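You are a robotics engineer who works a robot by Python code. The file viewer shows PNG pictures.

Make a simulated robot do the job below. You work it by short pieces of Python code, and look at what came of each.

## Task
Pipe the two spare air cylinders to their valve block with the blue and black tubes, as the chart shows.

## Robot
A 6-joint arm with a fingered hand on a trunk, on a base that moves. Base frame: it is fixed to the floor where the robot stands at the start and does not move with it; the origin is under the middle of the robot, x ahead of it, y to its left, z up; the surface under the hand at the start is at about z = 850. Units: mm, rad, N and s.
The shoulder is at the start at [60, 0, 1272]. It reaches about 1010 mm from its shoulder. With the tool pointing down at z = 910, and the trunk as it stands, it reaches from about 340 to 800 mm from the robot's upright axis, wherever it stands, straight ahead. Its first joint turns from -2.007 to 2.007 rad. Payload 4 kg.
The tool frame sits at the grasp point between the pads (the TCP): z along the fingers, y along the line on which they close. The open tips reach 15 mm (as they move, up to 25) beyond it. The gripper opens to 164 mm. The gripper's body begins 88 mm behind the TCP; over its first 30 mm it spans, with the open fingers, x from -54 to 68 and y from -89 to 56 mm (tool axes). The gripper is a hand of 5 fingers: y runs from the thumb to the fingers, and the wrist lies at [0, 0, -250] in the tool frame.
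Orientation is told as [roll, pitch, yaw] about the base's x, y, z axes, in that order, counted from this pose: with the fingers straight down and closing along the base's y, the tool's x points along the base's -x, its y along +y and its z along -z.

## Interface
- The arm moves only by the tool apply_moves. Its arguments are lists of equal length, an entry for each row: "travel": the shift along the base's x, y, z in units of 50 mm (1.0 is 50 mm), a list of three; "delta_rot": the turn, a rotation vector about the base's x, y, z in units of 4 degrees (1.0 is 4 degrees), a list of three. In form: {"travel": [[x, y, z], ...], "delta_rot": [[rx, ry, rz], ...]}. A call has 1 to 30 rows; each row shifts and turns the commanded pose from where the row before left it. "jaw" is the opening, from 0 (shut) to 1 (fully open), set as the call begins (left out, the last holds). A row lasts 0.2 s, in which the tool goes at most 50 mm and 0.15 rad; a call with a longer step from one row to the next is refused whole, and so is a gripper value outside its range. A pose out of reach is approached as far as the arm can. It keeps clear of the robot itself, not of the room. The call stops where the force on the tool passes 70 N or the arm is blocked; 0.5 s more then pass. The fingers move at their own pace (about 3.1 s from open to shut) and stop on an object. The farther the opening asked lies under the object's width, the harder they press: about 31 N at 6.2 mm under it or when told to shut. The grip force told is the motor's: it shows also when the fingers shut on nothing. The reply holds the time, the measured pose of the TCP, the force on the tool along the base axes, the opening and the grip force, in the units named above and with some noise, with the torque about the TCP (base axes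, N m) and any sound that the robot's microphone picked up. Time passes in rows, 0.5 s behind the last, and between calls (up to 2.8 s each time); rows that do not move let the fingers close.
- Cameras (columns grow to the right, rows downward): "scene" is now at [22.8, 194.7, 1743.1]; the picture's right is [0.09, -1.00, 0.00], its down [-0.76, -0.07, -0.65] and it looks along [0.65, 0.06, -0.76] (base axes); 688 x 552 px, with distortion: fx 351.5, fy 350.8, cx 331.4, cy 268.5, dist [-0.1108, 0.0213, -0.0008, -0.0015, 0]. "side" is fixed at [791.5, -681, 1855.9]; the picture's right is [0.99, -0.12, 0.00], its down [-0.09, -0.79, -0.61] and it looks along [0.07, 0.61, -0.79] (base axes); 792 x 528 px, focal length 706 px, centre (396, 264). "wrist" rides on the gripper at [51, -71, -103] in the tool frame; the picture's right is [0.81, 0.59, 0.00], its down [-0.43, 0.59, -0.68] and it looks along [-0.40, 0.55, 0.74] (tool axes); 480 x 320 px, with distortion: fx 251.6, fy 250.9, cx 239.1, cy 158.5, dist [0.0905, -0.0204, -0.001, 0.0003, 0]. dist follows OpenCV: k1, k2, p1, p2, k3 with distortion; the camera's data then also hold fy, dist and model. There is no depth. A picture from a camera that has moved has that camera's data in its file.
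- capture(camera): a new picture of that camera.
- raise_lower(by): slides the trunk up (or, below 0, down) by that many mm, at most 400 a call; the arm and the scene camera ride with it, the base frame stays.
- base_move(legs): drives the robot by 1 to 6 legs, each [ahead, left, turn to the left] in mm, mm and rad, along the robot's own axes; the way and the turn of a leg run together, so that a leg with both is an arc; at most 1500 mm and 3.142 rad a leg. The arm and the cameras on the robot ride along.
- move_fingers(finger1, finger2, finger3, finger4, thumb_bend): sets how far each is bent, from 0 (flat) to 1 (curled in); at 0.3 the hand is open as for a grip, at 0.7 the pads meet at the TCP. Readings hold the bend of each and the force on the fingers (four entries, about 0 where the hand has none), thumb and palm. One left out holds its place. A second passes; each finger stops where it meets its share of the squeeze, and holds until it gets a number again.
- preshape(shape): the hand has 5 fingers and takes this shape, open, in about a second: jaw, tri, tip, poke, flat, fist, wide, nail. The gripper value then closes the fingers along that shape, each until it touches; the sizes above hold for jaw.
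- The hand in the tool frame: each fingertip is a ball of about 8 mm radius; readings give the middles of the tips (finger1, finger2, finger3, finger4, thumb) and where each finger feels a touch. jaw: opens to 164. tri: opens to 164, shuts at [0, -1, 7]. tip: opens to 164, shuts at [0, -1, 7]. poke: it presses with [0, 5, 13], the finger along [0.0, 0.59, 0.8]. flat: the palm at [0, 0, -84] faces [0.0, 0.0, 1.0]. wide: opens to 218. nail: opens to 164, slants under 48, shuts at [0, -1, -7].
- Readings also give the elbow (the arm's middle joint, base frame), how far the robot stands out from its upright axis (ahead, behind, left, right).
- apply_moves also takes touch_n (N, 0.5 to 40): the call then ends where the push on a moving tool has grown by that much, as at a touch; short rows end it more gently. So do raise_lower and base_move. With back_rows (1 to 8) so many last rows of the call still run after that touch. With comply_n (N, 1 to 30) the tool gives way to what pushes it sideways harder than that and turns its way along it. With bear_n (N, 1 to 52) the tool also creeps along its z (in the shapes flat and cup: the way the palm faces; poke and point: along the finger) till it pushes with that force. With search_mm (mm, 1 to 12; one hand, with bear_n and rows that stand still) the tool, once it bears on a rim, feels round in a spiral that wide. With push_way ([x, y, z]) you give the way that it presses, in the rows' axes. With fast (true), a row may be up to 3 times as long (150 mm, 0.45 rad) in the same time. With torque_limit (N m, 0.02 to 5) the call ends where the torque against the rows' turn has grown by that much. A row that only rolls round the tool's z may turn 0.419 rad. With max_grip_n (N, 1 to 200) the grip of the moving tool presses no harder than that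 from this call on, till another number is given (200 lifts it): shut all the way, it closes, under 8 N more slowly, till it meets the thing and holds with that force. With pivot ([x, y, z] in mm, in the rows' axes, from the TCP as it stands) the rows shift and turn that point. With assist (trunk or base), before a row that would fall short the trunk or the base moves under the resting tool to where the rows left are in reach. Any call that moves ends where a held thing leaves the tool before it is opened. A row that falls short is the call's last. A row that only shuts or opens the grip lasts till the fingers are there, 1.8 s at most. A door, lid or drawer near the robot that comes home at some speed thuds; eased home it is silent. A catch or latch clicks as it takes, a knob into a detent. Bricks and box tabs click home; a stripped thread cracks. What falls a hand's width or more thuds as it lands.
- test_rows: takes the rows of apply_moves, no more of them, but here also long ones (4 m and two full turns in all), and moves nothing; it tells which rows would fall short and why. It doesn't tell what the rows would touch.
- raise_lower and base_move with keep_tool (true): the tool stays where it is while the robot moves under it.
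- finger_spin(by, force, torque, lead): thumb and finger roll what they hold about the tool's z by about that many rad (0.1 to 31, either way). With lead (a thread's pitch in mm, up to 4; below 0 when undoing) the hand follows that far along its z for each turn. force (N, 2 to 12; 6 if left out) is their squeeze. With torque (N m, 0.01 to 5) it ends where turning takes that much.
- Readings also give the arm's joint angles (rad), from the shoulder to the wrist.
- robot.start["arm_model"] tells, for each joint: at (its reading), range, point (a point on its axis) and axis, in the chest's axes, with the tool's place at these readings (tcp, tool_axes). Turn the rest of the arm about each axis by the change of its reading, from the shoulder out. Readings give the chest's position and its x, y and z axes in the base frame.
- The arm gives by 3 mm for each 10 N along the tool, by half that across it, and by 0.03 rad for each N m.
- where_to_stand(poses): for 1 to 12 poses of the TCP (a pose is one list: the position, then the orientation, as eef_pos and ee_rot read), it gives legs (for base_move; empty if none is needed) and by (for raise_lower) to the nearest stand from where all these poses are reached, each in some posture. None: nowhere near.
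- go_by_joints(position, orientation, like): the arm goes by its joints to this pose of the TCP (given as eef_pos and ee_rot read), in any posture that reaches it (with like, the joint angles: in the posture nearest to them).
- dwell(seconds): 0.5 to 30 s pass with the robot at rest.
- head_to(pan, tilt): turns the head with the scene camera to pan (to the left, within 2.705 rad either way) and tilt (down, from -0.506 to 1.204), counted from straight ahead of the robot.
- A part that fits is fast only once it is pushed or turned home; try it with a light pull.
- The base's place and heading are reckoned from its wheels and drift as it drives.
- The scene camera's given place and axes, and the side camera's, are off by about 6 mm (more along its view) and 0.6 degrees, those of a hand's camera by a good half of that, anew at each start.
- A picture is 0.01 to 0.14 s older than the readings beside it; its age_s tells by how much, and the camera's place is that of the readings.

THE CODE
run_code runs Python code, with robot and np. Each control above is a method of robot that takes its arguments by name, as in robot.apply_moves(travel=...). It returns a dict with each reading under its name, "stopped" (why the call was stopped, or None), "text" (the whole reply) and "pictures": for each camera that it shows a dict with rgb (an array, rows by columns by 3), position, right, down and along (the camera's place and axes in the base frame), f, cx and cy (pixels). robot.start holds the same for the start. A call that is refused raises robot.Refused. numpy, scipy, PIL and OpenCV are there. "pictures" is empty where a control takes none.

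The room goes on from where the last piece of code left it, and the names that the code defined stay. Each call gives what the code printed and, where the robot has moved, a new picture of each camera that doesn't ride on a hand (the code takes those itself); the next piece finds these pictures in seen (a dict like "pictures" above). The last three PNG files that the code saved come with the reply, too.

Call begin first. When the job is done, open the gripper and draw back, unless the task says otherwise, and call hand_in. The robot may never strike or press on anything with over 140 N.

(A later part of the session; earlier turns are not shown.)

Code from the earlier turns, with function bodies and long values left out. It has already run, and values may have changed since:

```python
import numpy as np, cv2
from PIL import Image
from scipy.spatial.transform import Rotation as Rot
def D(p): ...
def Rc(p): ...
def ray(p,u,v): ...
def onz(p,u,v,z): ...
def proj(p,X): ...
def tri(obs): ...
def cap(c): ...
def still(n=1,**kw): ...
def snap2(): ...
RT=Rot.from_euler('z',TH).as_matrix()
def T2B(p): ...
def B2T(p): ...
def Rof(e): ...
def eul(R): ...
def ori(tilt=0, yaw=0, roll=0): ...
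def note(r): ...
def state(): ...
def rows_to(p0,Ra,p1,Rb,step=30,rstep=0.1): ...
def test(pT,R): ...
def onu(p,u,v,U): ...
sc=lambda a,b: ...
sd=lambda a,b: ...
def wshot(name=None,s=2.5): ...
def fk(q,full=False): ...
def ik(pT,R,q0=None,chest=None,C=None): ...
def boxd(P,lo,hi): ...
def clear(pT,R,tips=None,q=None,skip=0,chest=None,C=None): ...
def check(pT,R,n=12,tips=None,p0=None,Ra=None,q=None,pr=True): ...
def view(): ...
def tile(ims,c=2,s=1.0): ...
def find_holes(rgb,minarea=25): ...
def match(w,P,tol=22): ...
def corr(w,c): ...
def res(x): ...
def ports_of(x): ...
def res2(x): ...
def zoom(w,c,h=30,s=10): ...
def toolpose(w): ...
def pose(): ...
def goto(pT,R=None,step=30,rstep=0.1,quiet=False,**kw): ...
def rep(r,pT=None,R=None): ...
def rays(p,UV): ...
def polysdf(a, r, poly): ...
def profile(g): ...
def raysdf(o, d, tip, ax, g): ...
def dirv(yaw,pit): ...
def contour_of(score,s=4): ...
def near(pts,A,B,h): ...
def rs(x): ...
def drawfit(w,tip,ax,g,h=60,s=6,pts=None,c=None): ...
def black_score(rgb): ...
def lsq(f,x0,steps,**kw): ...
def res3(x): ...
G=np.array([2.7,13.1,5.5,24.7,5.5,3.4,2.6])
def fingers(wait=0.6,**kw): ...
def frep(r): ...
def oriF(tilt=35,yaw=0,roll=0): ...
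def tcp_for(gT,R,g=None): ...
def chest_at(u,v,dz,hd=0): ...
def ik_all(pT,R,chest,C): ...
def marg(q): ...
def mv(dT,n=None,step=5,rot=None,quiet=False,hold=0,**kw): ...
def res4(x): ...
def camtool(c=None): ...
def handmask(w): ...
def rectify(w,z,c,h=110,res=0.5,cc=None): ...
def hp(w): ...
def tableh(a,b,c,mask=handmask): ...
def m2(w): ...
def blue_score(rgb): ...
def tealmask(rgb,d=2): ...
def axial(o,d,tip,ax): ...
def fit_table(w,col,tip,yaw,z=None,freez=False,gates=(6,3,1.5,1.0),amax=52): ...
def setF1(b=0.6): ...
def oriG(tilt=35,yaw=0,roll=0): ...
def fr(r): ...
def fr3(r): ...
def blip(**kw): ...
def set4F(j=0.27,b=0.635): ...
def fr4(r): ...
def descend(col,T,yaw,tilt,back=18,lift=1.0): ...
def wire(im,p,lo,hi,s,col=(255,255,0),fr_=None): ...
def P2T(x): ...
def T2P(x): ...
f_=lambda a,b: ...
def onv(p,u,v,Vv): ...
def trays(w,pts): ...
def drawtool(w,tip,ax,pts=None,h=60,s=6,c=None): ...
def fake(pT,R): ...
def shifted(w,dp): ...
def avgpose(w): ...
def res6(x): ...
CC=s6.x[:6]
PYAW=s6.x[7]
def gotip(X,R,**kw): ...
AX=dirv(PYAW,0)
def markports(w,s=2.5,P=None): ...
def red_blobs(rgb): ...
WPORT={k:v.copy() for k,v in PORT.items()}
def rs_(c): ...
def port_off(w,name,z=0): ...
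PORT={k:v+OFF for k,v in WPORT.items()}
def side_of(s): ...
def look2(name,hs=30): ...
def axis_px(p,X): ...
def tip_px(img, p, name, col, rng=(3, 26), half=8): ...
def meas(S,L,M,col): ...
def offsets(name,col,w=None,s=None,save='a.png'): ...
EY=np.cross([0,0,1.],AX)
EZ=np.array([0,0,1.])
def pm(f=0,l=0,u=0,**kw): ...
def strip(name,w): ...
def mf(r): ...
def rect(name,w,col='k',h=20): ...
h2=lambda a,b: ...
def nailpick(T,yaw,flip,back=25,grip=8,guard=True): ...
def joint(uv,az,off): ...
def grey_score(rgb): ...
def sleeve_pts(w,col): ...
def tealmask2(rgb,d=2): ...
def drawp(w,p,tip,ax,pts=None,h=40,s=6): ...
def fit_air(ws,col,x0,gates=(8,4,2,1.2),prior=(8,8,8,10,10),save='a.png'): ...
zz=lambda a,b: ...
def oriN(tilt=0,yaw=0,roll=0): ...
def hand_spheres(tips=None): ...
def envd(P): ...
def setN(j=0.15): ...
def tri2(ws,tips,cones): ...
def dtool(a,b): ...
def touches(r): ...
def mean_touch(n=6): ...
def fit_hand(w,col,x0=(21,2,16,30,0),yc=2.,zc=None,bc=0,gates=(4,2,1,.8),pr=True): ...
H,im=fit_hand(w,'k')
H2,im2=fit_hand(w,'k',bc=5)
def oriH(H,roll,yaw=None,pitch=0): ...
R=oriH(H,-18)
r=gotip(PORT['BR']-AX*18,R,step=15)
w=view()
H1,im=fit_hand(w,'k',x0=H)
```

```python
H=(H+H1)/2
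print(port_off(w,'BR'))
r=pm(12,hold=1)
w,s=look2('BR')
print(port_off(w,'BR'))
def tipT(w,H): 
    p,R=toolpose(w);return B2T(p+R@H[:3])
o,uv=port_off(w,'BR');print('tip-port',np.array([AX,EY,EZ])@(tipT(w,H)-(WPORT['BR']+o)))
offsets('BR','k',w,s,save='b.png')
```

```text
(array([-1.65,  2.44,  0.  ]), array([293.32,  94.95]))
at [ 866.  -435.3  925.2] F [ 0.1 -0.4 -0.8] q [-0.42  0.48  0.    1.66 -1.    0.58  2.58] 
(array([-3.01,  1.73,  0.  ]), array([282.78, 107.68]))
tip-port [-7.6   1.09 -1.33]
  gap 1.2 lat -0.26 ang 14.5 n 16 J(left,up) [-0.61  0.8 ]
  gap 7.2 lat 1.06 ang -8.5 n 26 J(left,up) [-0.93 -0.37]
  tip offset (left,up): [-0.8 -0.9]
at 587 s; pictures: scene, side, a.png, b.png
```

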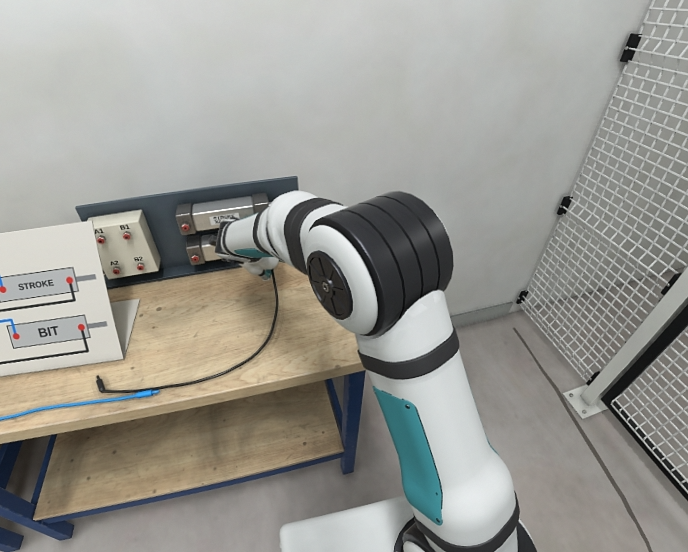

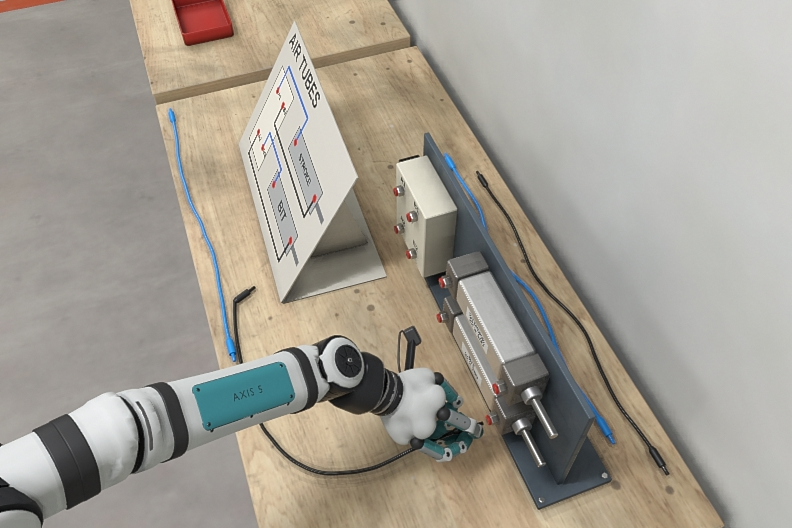

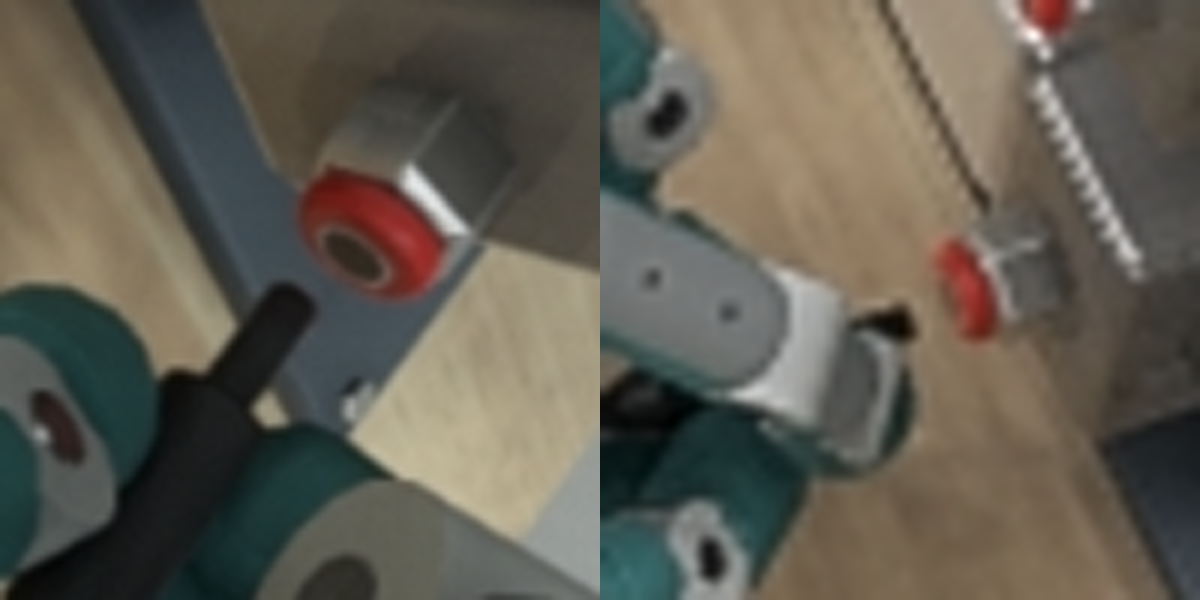

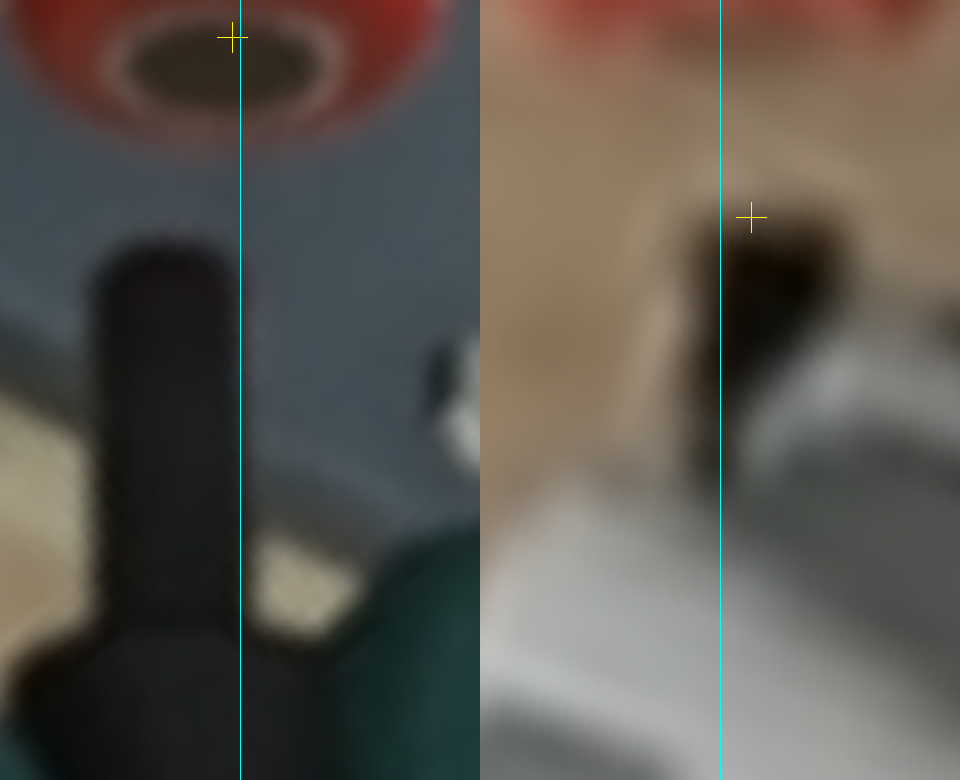

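```python
r=pm(4,0.5,2.7,hold=1)
w,s=look2('BR')
o,uv=port_off(w,'BR');print('tip-port',np.array([AX,EY,EZ])@(tipT(w,H)-(WPORT['BR']+o)))
offsets('BR','k',w,s,save='b.png')
```

```text
at [ 872.1 -434.3  926.5] F [ 0.2 -0.   0.2] q [-0.41  0.49  0.    1.64 -0.99  0.58  2.56] 
tip-port [-2.69  0.55  0.14]
  gap 1.0 lat -0.90 ang 0.2 n 37 J(left,up) [-0.61  0.79]
  gap 0.2 lat 0.36 ang -9.5 n 23 J(left,up) [-0.93 -0.37]
  tip offset (left,up): [ 0.1 -1.1]
at 588 s; pictures: scene, side, a.png, b.png
```

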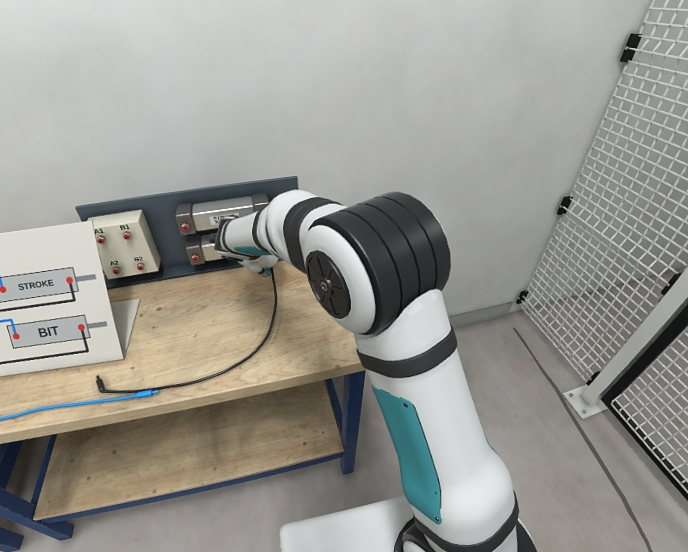

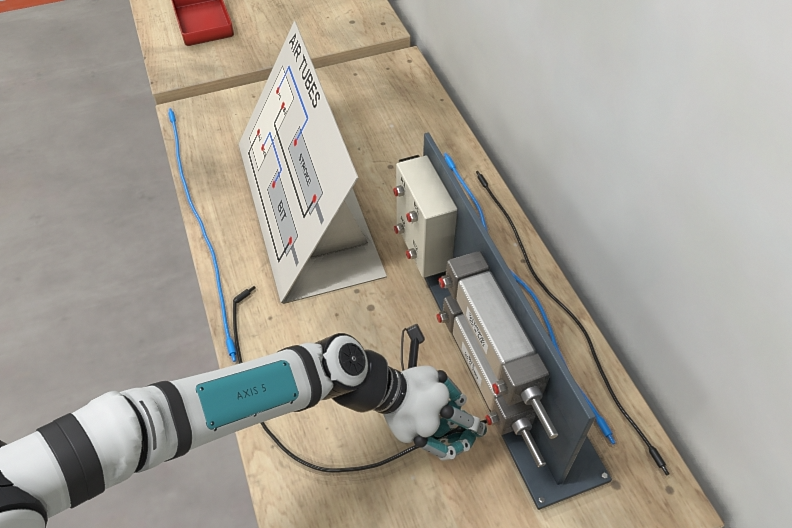

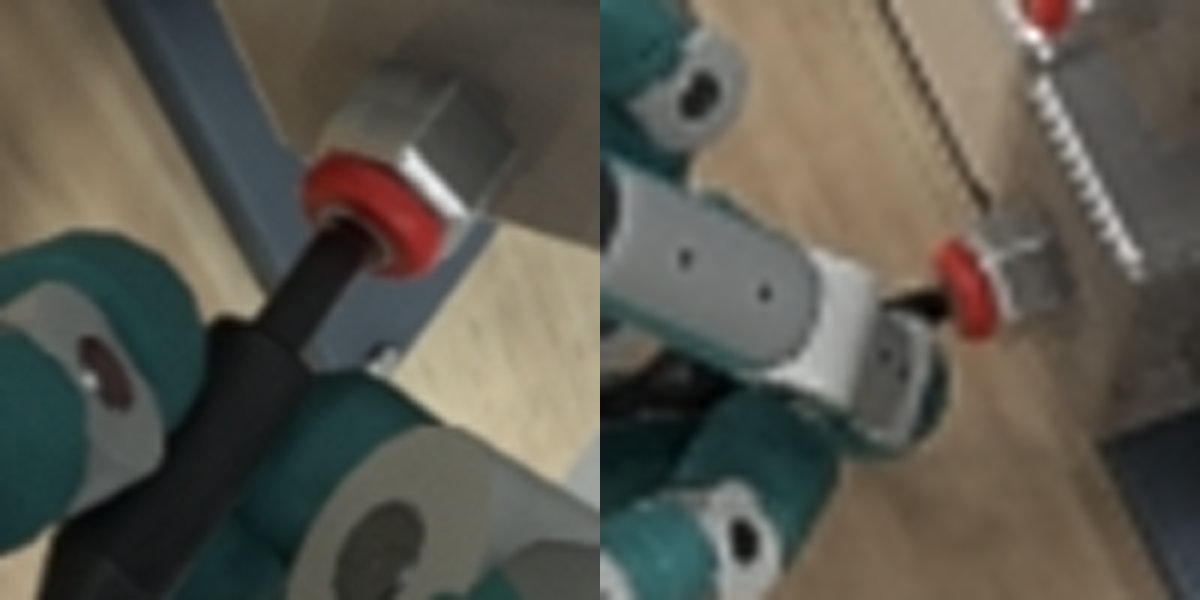

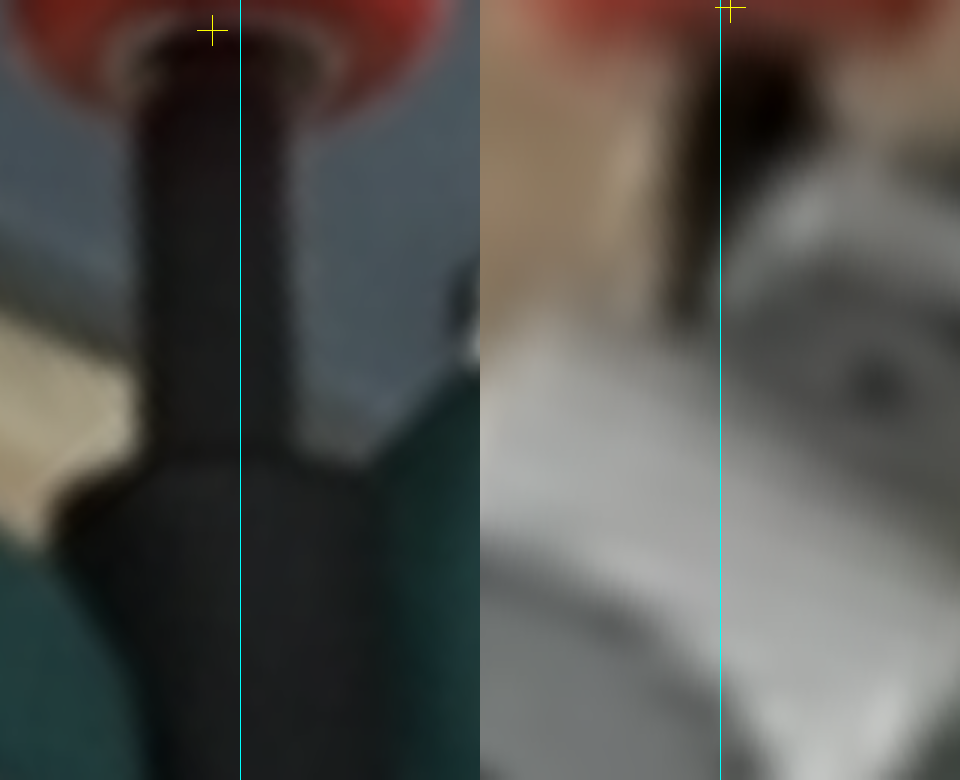

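```python
def snd(r): return [l for l in r['text'].split('\n') if 'sound' in l.lower() or 'click' in l.lower() or 'heard' in l.lower()]
def step_in(name,f,l=0,u=0,col='k',**kw):
    r=pm(f,l,u,hold=3,quiet=True,step=1,**kw);w=cap('wrist')
    print('f %.1f'%f,'F',mf(r),'ff',[r['finger forces'][i] for i in(1,2,4)],'tips',[r['fingertips'][i] for i in(1,2,4)],r['stopped'],snd(r))
    return r,zoom(w,proj(corr(w,CC),T2B(PORT[name]-AX*10)),45,4)
ims=[]
r,im=step_in('BR',0,.4,.8);ims.append(im)
for i in range(7):
    r,im=step_in('BR',1.2);ims.append(im)
    if mf(r)[0]<-6.5: break
tile(ims,4).save('a.png')
```

```text
f 0.0 F [ 0.1 -0.3 -0.5] ff [7.6, 7.2, 13.3] tips [[7.4, 13.3, 6.8], [-6.5, 12.1, 2.0], [-0.3, -9.4, 7.0]] None []
f 1.2 F [-0.7 -0.  -0.5] ff [7.8, 7.3, 13.4] tips [[7.4, 13.3, 6.8], [-6.5, 12.1, 2.0], [-0.3, -9.4, 7.0]] None []
f 1.2 F [-2.2  0.1 -0.3] ff [7.8, 7.6, 13.8] tips [[7.4, 13.3, 6.8], [-6.5, 12.1, 2.0], [-0.3, -9.4, 7.0]] None []
f 1.2 F [-4.6  0.1 -0.3] ff [8.1, 7.5, 14.3] tips [[7.4, 13.3, 6.8], [-7.5, 12.5, 1.8], [-0.3, -9.4, 7.0]] None []
f 1.2 F [-7.2  0.2 -0.1] ff [8.4, 7.8, 14.9] tips [[7.5, 13.4, 8.2], [-7.5, 12.5, 1.8], [-0.3, -9.4, 7.0]] None []
at 593 s; pictures: scene, side, a.png
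```

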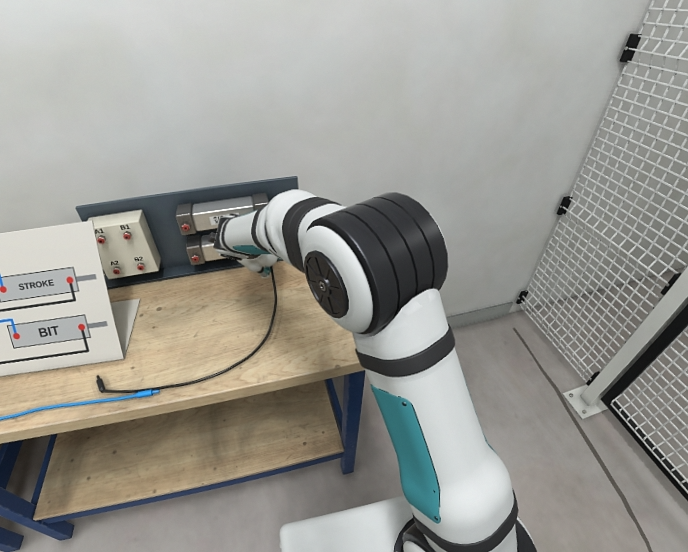

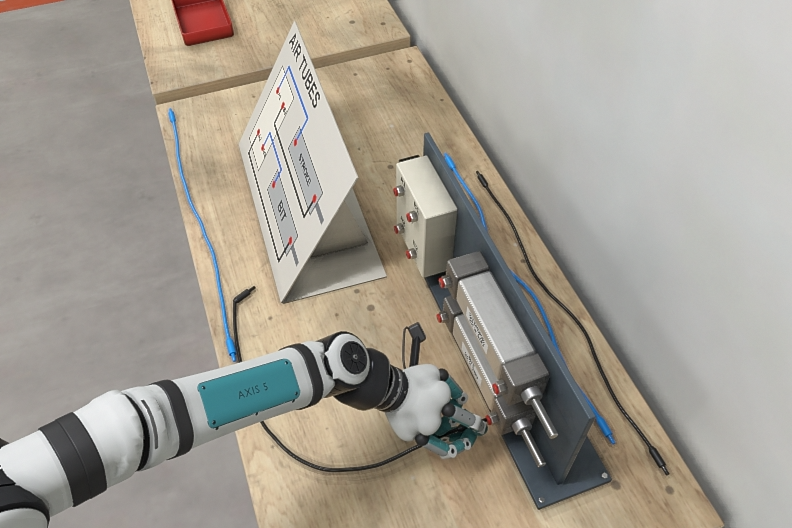

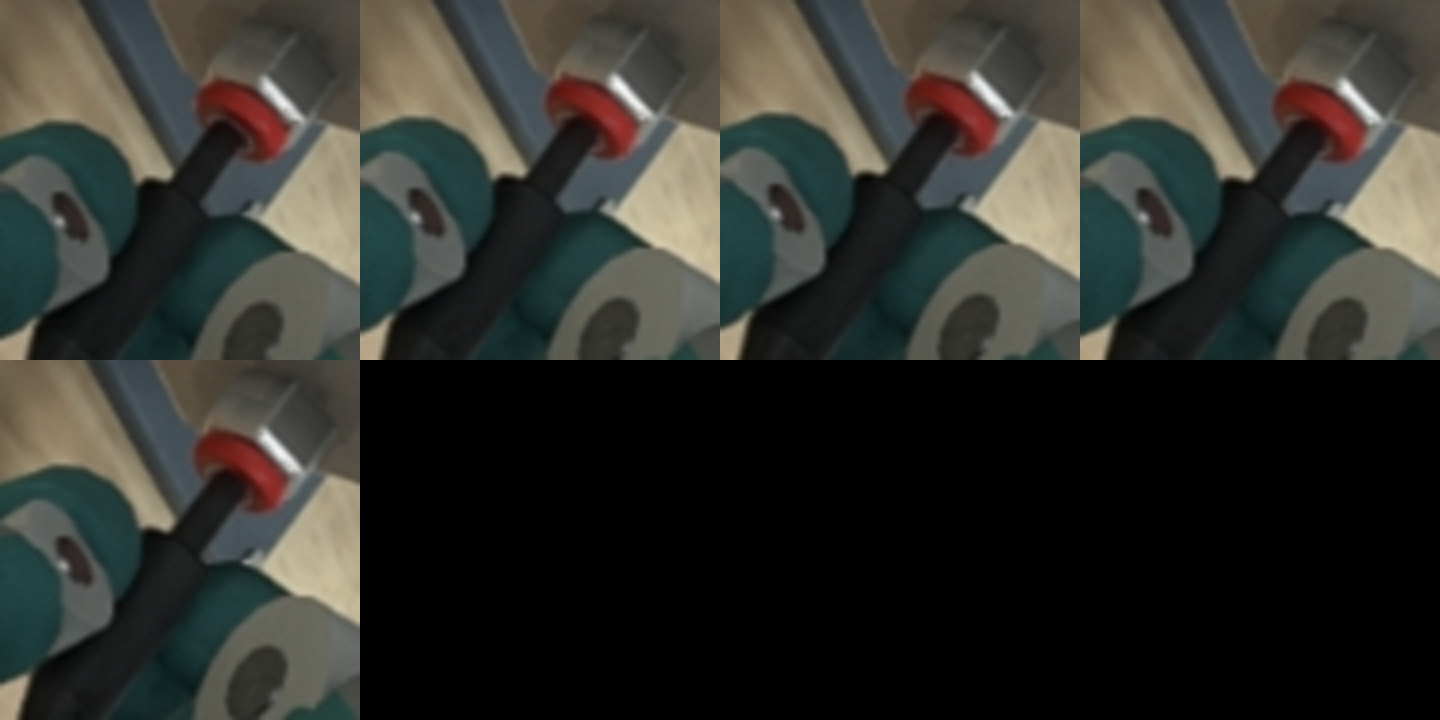

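```python
w0=view();s0=cap('side')
r,im=step_in('BR',-2.4)
w,s=look2('BR')
offsets('BR','k',w,s,save='b.png')
Image.fromarray(np.hstack([rect('BR',w0),rect('BR',w)])).save('c.png')
H1,im=fit_hand(w,'k',x0=H)
```

```text
f -2.4 F [ 0.2 -0.  -0. ] ff [7.8, 6.9, 13.3] tips [[8.2, 13.4, 6.9], [-7.5, 12.5, 1.8], [-0.3, -9.4, 7.0]] None []
  gap 0.8 lat -1.29 ang 0.6 n 37 J(left,up) [-0.61  0.79]
  gap 0.5 lat -1.51 ang -22.9 n 23 J(left,up) [-0.93 -0.37]
  tip offset (left,up): [ 1.7 -0.3]
in hand: tip [19.3  1.  20.4] a 40.3 b -1.9 axis at x=0 [0.  1.9 4. ] len 25.4 n 74 rms 0.35
at 596 s; pictures: scene, side, a.png, b.png, c.png
```

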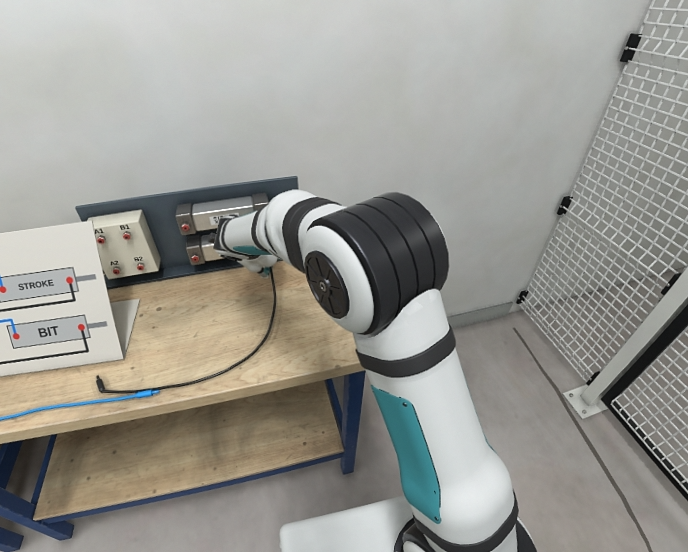

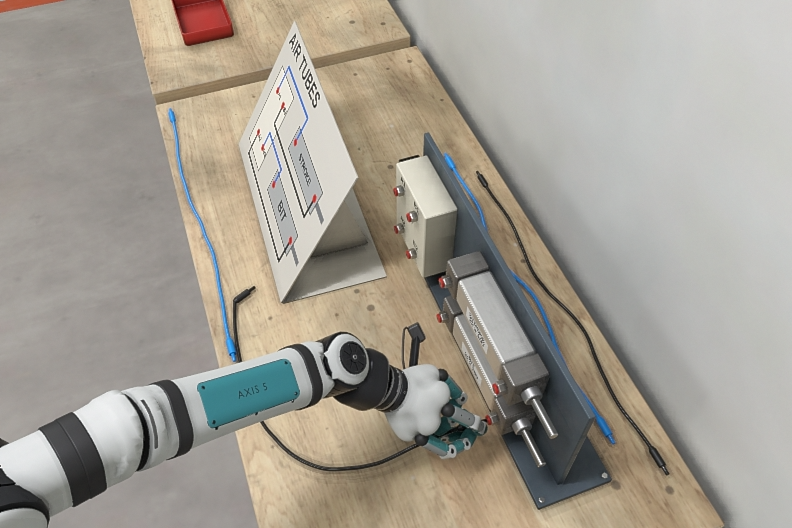

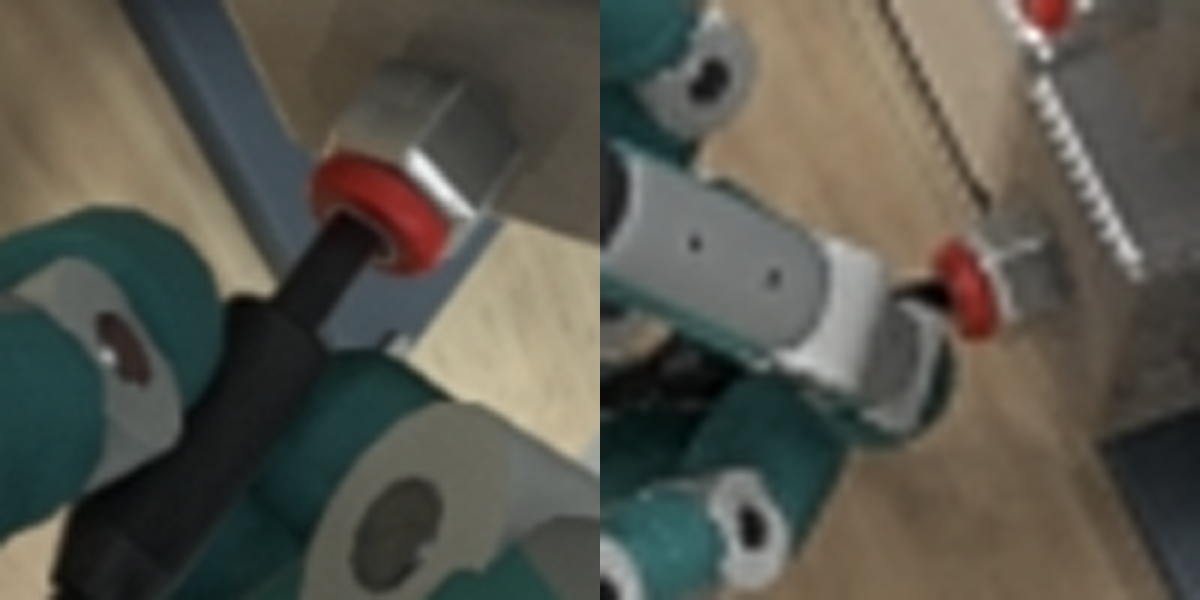

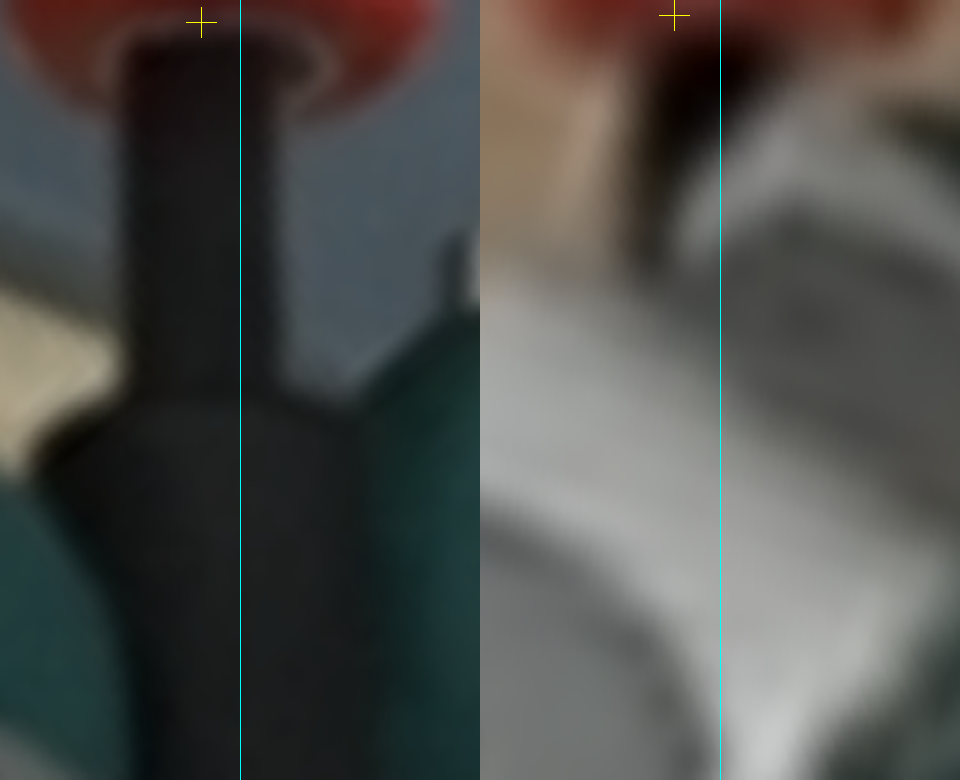

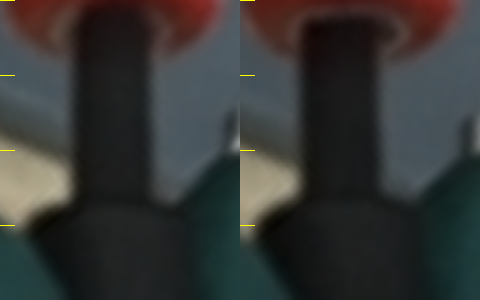

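```python
def step_in(name,f,l=0,u=0,col='k',**kw):
    r=pm(f,l,u,hold=2,quiet=True,step=1,**kw);w=cap('wrist')
    print('f %.1f'%f,'F',mf(r),'ff',[r['finger forces'][i] for i in(1,2,4)],'tips',[r['fingertips'][i] for i in(1,2,4)],r['stopped'],snd(r))
    return r,zoom(w,proj(camtool(),H[:3]-dtool(*H[3:])*10),45,4)
ims=[]
r,im=step_in('BR',2.4,-.5,0.2);ims.append(im);F0=mf(r)[0]
for i in range(7):
    r,im=step_in('BR',1.2);ims.append(im);F=mf(r)[0]
    if F<-13 or F>F0+1: break
    F0=F
tile(ims,4).save('a.png')
```

```text
f 2.4 F [-0.2  0.6 -0.3] ff [7.3, 6.9, 13.7] tips [[8.2, 13.4, 6.9], [-5.9, 12.1, 1.9], [-0.3, -9.4, 7.0]] None []
f 1.2 F [-1.5  0.4 -0.3] ff [7.6, 7.0, 13.6] tips [[8.2, 13.4, 6.9], [-5.9, 12.1, 1.9], [-0.3, -9.4, 7.0]] None []
f 1.2 F [-2.9  0.7 -1. ] ff [7.5, 7.2, 14.0] tips [[8.2, 13.4, 6.9], [-5.9, 12.1, 1.9], [-0.3, -9.4, 7.0]] None []
f 1.2 F [-4.8  0.6 -1. ] ff [7.5, 7.3, 14.5] tips [[8.2, 13.4, 6.9], [-5.9, 12.1, 1.9], [-0.3, -9.4, 7.0]] None []
f 1.2 F [-6.3  0.7 -1.6] ff [7.4, 7.7, 15.1] tips [[6.8, 13.6, 6.7], [-6.6, 12.4, 1.6], [-0.3, -9.4, 7.0]] None []
f 1.2 F [-6.2  0.7 -1.4] ff [7.7, 7.8, 14.9] tips [[6.8, 13.6, 6.7], [-6.6, 12.4, 1.6], [-0.3, -9.4, 7.0]] None []
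f 1.2 F [-6.8  1.1 -1.2] ff [7.4, 8.0, 15.7] tips [[6.8, 13.6, 6.7], [-6.6, 12.4, 1.6], [-0.3, -9.4, 7.0]] None []
f 1.2 F [-7.9  2.1 -1.6] ff [7.4, 8.1, 16.6] tips [[6.8, 13.6, 6.7], [-6.6, 12.4, 1.6], [-0.3, -9.4, 7.0]] None []
at 603 s; pictures: scene, side, a.png
```

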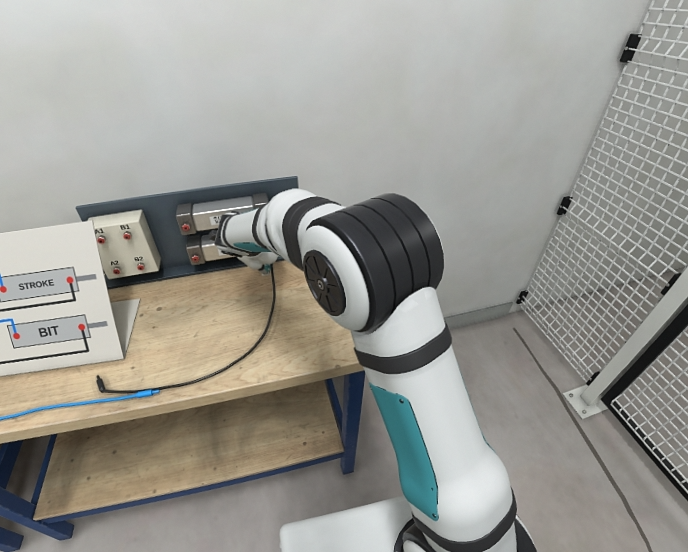

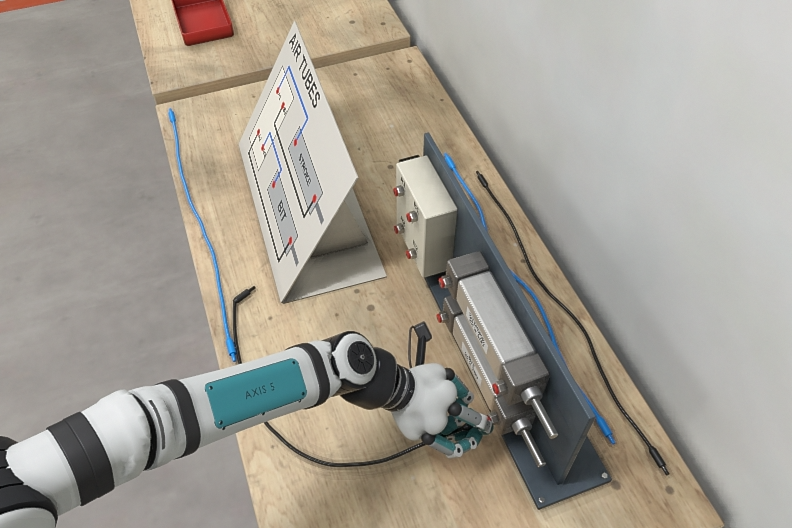

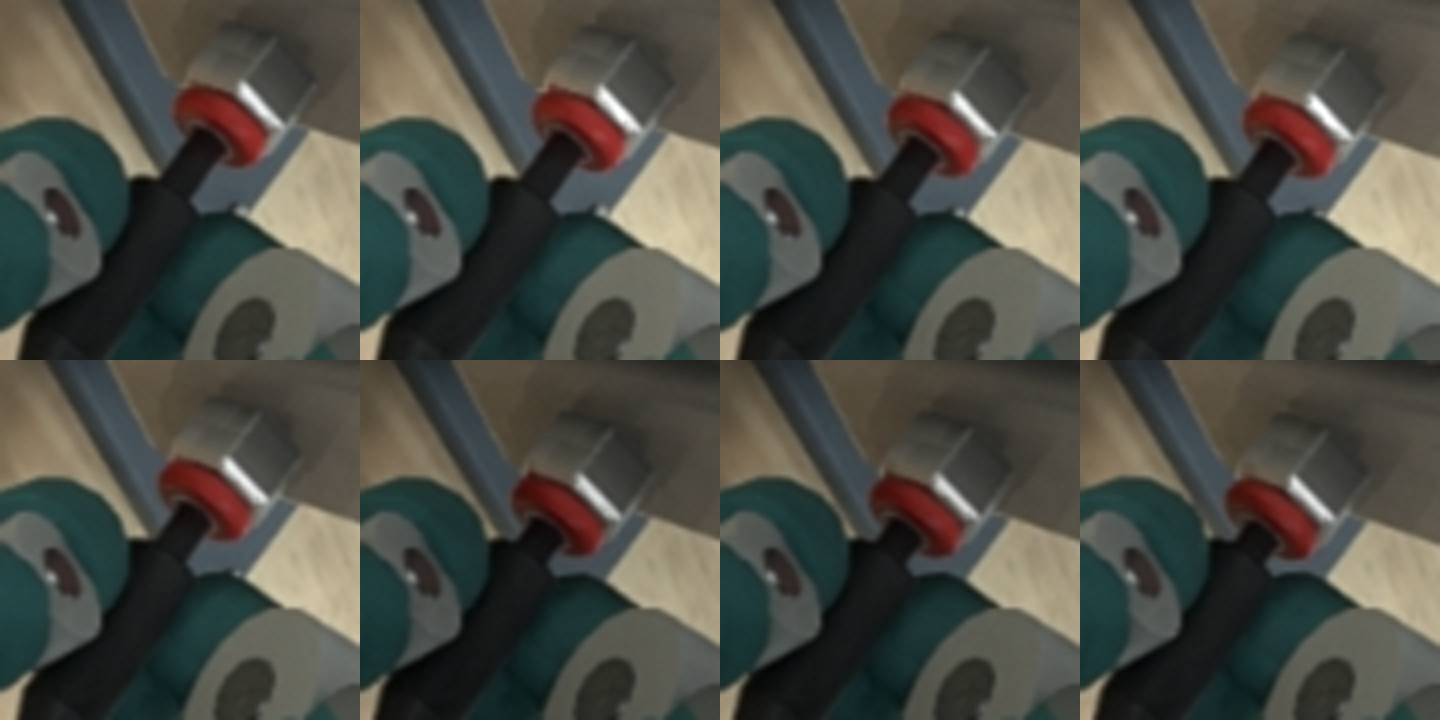

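```python
ims=[]
for i in range(8):
    F=mf(r)
    r,im=step_in('BR',1.2,np.clip(F[1]*.12,-.3,.3),np.clip(F[2]*.12,-.3,.3));ims.append(im);F=mf(r)[0]
    if F<-15 or snd(r): break
tile(ims,4).save('a.png');print(r['text'])
```

```text
f 1.2 F [-8.7  1.8 -1. ] ff [7.8, 8.0, 16.3] tips [[6.8, 13.6, 6.7], [-6.6, 12.4, 1.6], [-0.3, -9.4, 7.0]] None []
f 1.2 F [-10.3   0.2  -0.9] ff [8.6, 8.1, 15.5] tips [[7.0, 13.2, 5.8], [-6.6, 12.4, 1.6], [-0.3, -9.4, 7.0]] None []
f 1.2 F [-12.7   0.3  -0.9] ff [8.7, 8.2, 15.6] tips [[5.1, 13.5, 5.8], [-7.6, 11.5, 2.7], [-0.3, -9.4, 7.0]] None []
f 1.2 F [-14.    0.7  -2. ] ff [8.3, 8.2, 16.1] tips [[5.1, 13.5, 5.8], [-7.6, 11.5, 2.7], [-0.3, -9.4, 7.0]] None []
f 1.2 F [-15.6   0.8  -0.7] ff [8.9, 8.4, 15.9] tips [[5.1, 13.5, 5.8], [-7.6, 11.5, 2.7], [-0.3, -9.4, 7.0]] None []
clock: 607.5
eef_pos: [953.7, -250.6, 926.2]
ee_rot: [0.413, 0.692, -2.635]
contact_force: [-15.0, -3.8, -0.8]
mean force: [-15.31, -2.86, -0.73]
wrist_torque: [-0.02, 0.04, -0.03]
opening: 45.0
finger_force: 16.2
shape: fingers
bend: [1.0, 0.67, 0.69, 0.63, 0.7]
finger forces: [0.0, 8.9, 8.4, 0.0, 15.9, 0.0]
fingertips: [[-20.0, 6.8, -46.8], [5.1, 13.5, 5.8], [-7.6, 11.5, 2.7], [-21.9, -7.0, 7.0], [-0.3, -9.4, 7.0]]
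touch: [-, [4.5, 8.0, 6.5], [-5.6, 6.9, 0.9], -, [0.8, -3.9, 6.2]]
joint angles: [-0.405, 0.527, 0.0, 1.583, -0.949, 0.592, 2.512]
elbow: [473.6, -444.4, 1279.7]
joints allow a turn about the tool's z of: [0.524, -5.411]
trunk travel left (down, up): [-521.0, 469.0]
robot x, y, heading: [241.8, -575.7, 0.198]
stands out: [784.0, 337.0, 310.0, 308.0]
chest position: [240.9, -572.8, 992.9]
chest axes: [[0.9807, 0.1958, 0.0], [-0.1958, 0.9807, -0.0017], [-0.0003, 0.0016, 1.0]]
head pan, tilt: [-0.199, 0.698]
at 608 s; pictures: scene, side, a.png
```

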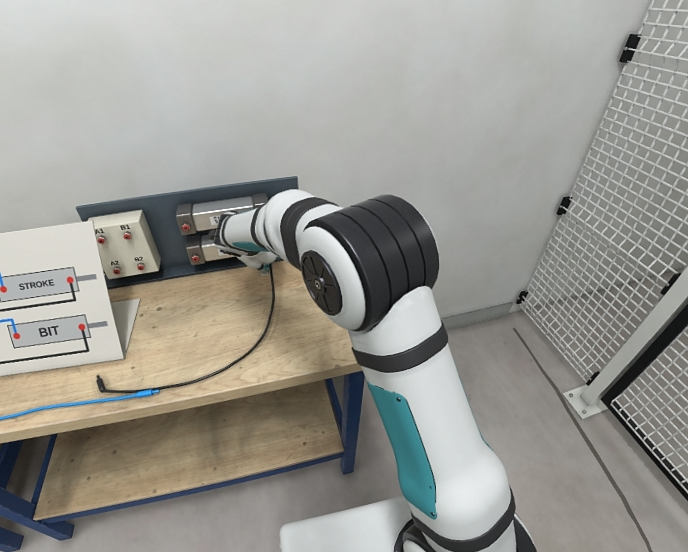

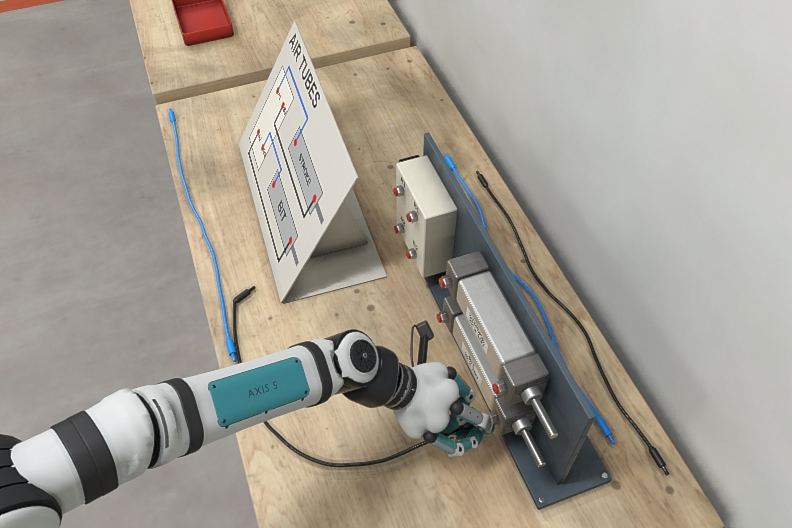

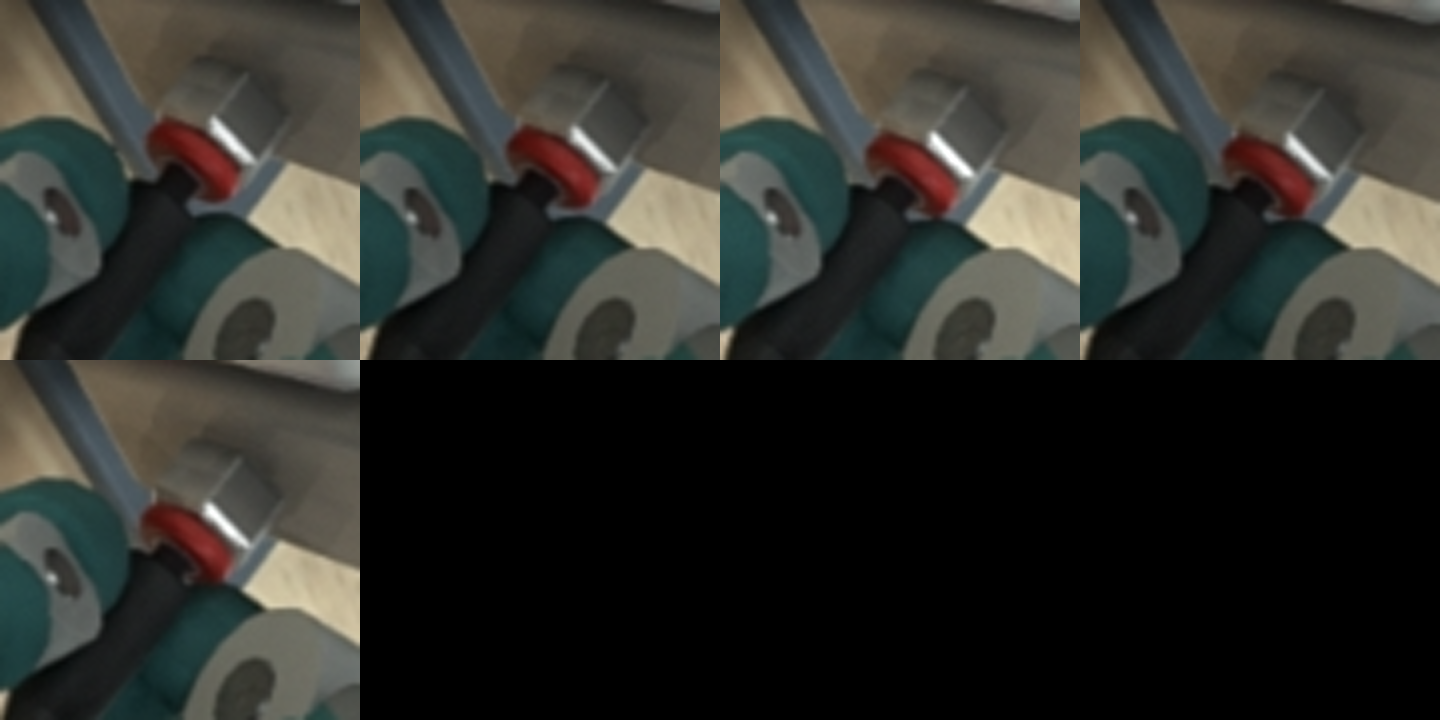

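```python
ims=[];rs_l=[]
for i in range(8):
    F=mf(r)
    r,im=step_in('BR',1.1,np.clip(F[1]*.12,-.3,.3),np.clip(F[2]*.12,-.3,.3));ims.append(im);F=mf(r)[0]
    if F<-22 or snd(r): break
tile(ims,4).save('a.png');print(r['text'])
w=view();Image.fromarray(zoom(w,proj(camtool(),H[:3]-dtool(*H[3:])*12),35,12)).save('b.png')
```

```text
f 1.1 F [-16.2  -0.   -1.2] ff [9.3, 8.7, 15.4] tips [[4.7, 13.5, 5.7], [-8.4, 12.5, 2.3], [-0.1, -8.2, 7.4]] None []
f 1.1 F [-16.9  -0.3  -0.5] ff [9.2, 8.7, 16.0] tips [[4.7, 13.5, 5.7], [-8.4, 12.5, 2.3], [-0.1, -8.2, 7.4]] None []
f 1.1 F [-16.7   0.2   1.1] ff [12.8, 8.7, 15.8] tips [[4.7, 13.5, 5.7], [-8.4, 12.5, 2.3], [-0.1, -8.2, 7.4]] None []
f 1.1 F [-17.8   0.6  -0.2] ff [14.2, 9.0, 16.5] tips [[4.2, 12.9, 6.2], [-8.4, 12.5, 2.3], [-0.3, -9.1, 7.0]] None []
f 1.1 F [-18.8   1.   -0.5] ff [15.0, 9.3, 17.0] tips [[4.2, 12.9, 6.2], [-8.4, 12.5, 2.3], [-0.3, -9.1, 7.0]] None []
f 1.1 F [-20.5   1.7  -0.7] ff [16.7, 9.3, 17.6] tips [[3.7, 13.3, 4.9], [-10.4, 12.2, 2.0], [-0.3, -9.1, 7.0]] None ['heard: snap']
clock: 612.9
eef_pos: [957.0, -249.7, 927.3]
ee_rot: [0.414, 0.691, -2.633]
contact_force: [-19.8, -4.1, 0.0]
mean force: [-20.36, -3.2, -0.73]
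wrist_torque: [0.02, -0.01, -0.04]
opening: 45.3
finger_force: 21.6
shape: fingers
bend: [1.0, 0.68, 0.69, 0.62, 0.7]
finger forces: [0.0, 16.7, 9.3, 0.0, 17.6, 0.0]
fingertips: [[-20.0, 6.8, -46.8], [3.7, 13.3, 4.9], [-10.4, 12.2, 2.0], [-22.6, -9.2, 7.2], [-0.3, -9.1, 7.0]]
touch: [-, [5.7, 10.5, 8.7], [-6.8, 8.5, 0.5], -, [-0.2, -4.0, 5.2]]
joint angles: [-0.401, 0.539, 0.0, 1.564, -0.939, 0.595, 2.498]
elbow: [479.3, -441.7, 1276.6]
joints allow a turn about the tool's z of: [0.524, -5.411]
trunk travel left (down, up): [-521.0, 469.0]
robot x, y, heading: [241.8, -575.7, 0.198]
stands out: [786.0, 337.0, 310.0, 308.0]
chest position: [240.9, -572.3, 991.3]
chest axes: [[0.9806, 0.1958, 0.0005], [-0.1958, 0.9806, -0.0017], [-0.0009, 0.0016, 1.0]]
head pan, tilt: [-0.199, 0.698]
heard: snap
at 613 s; pictures: scene, side, a.png, b.png
```

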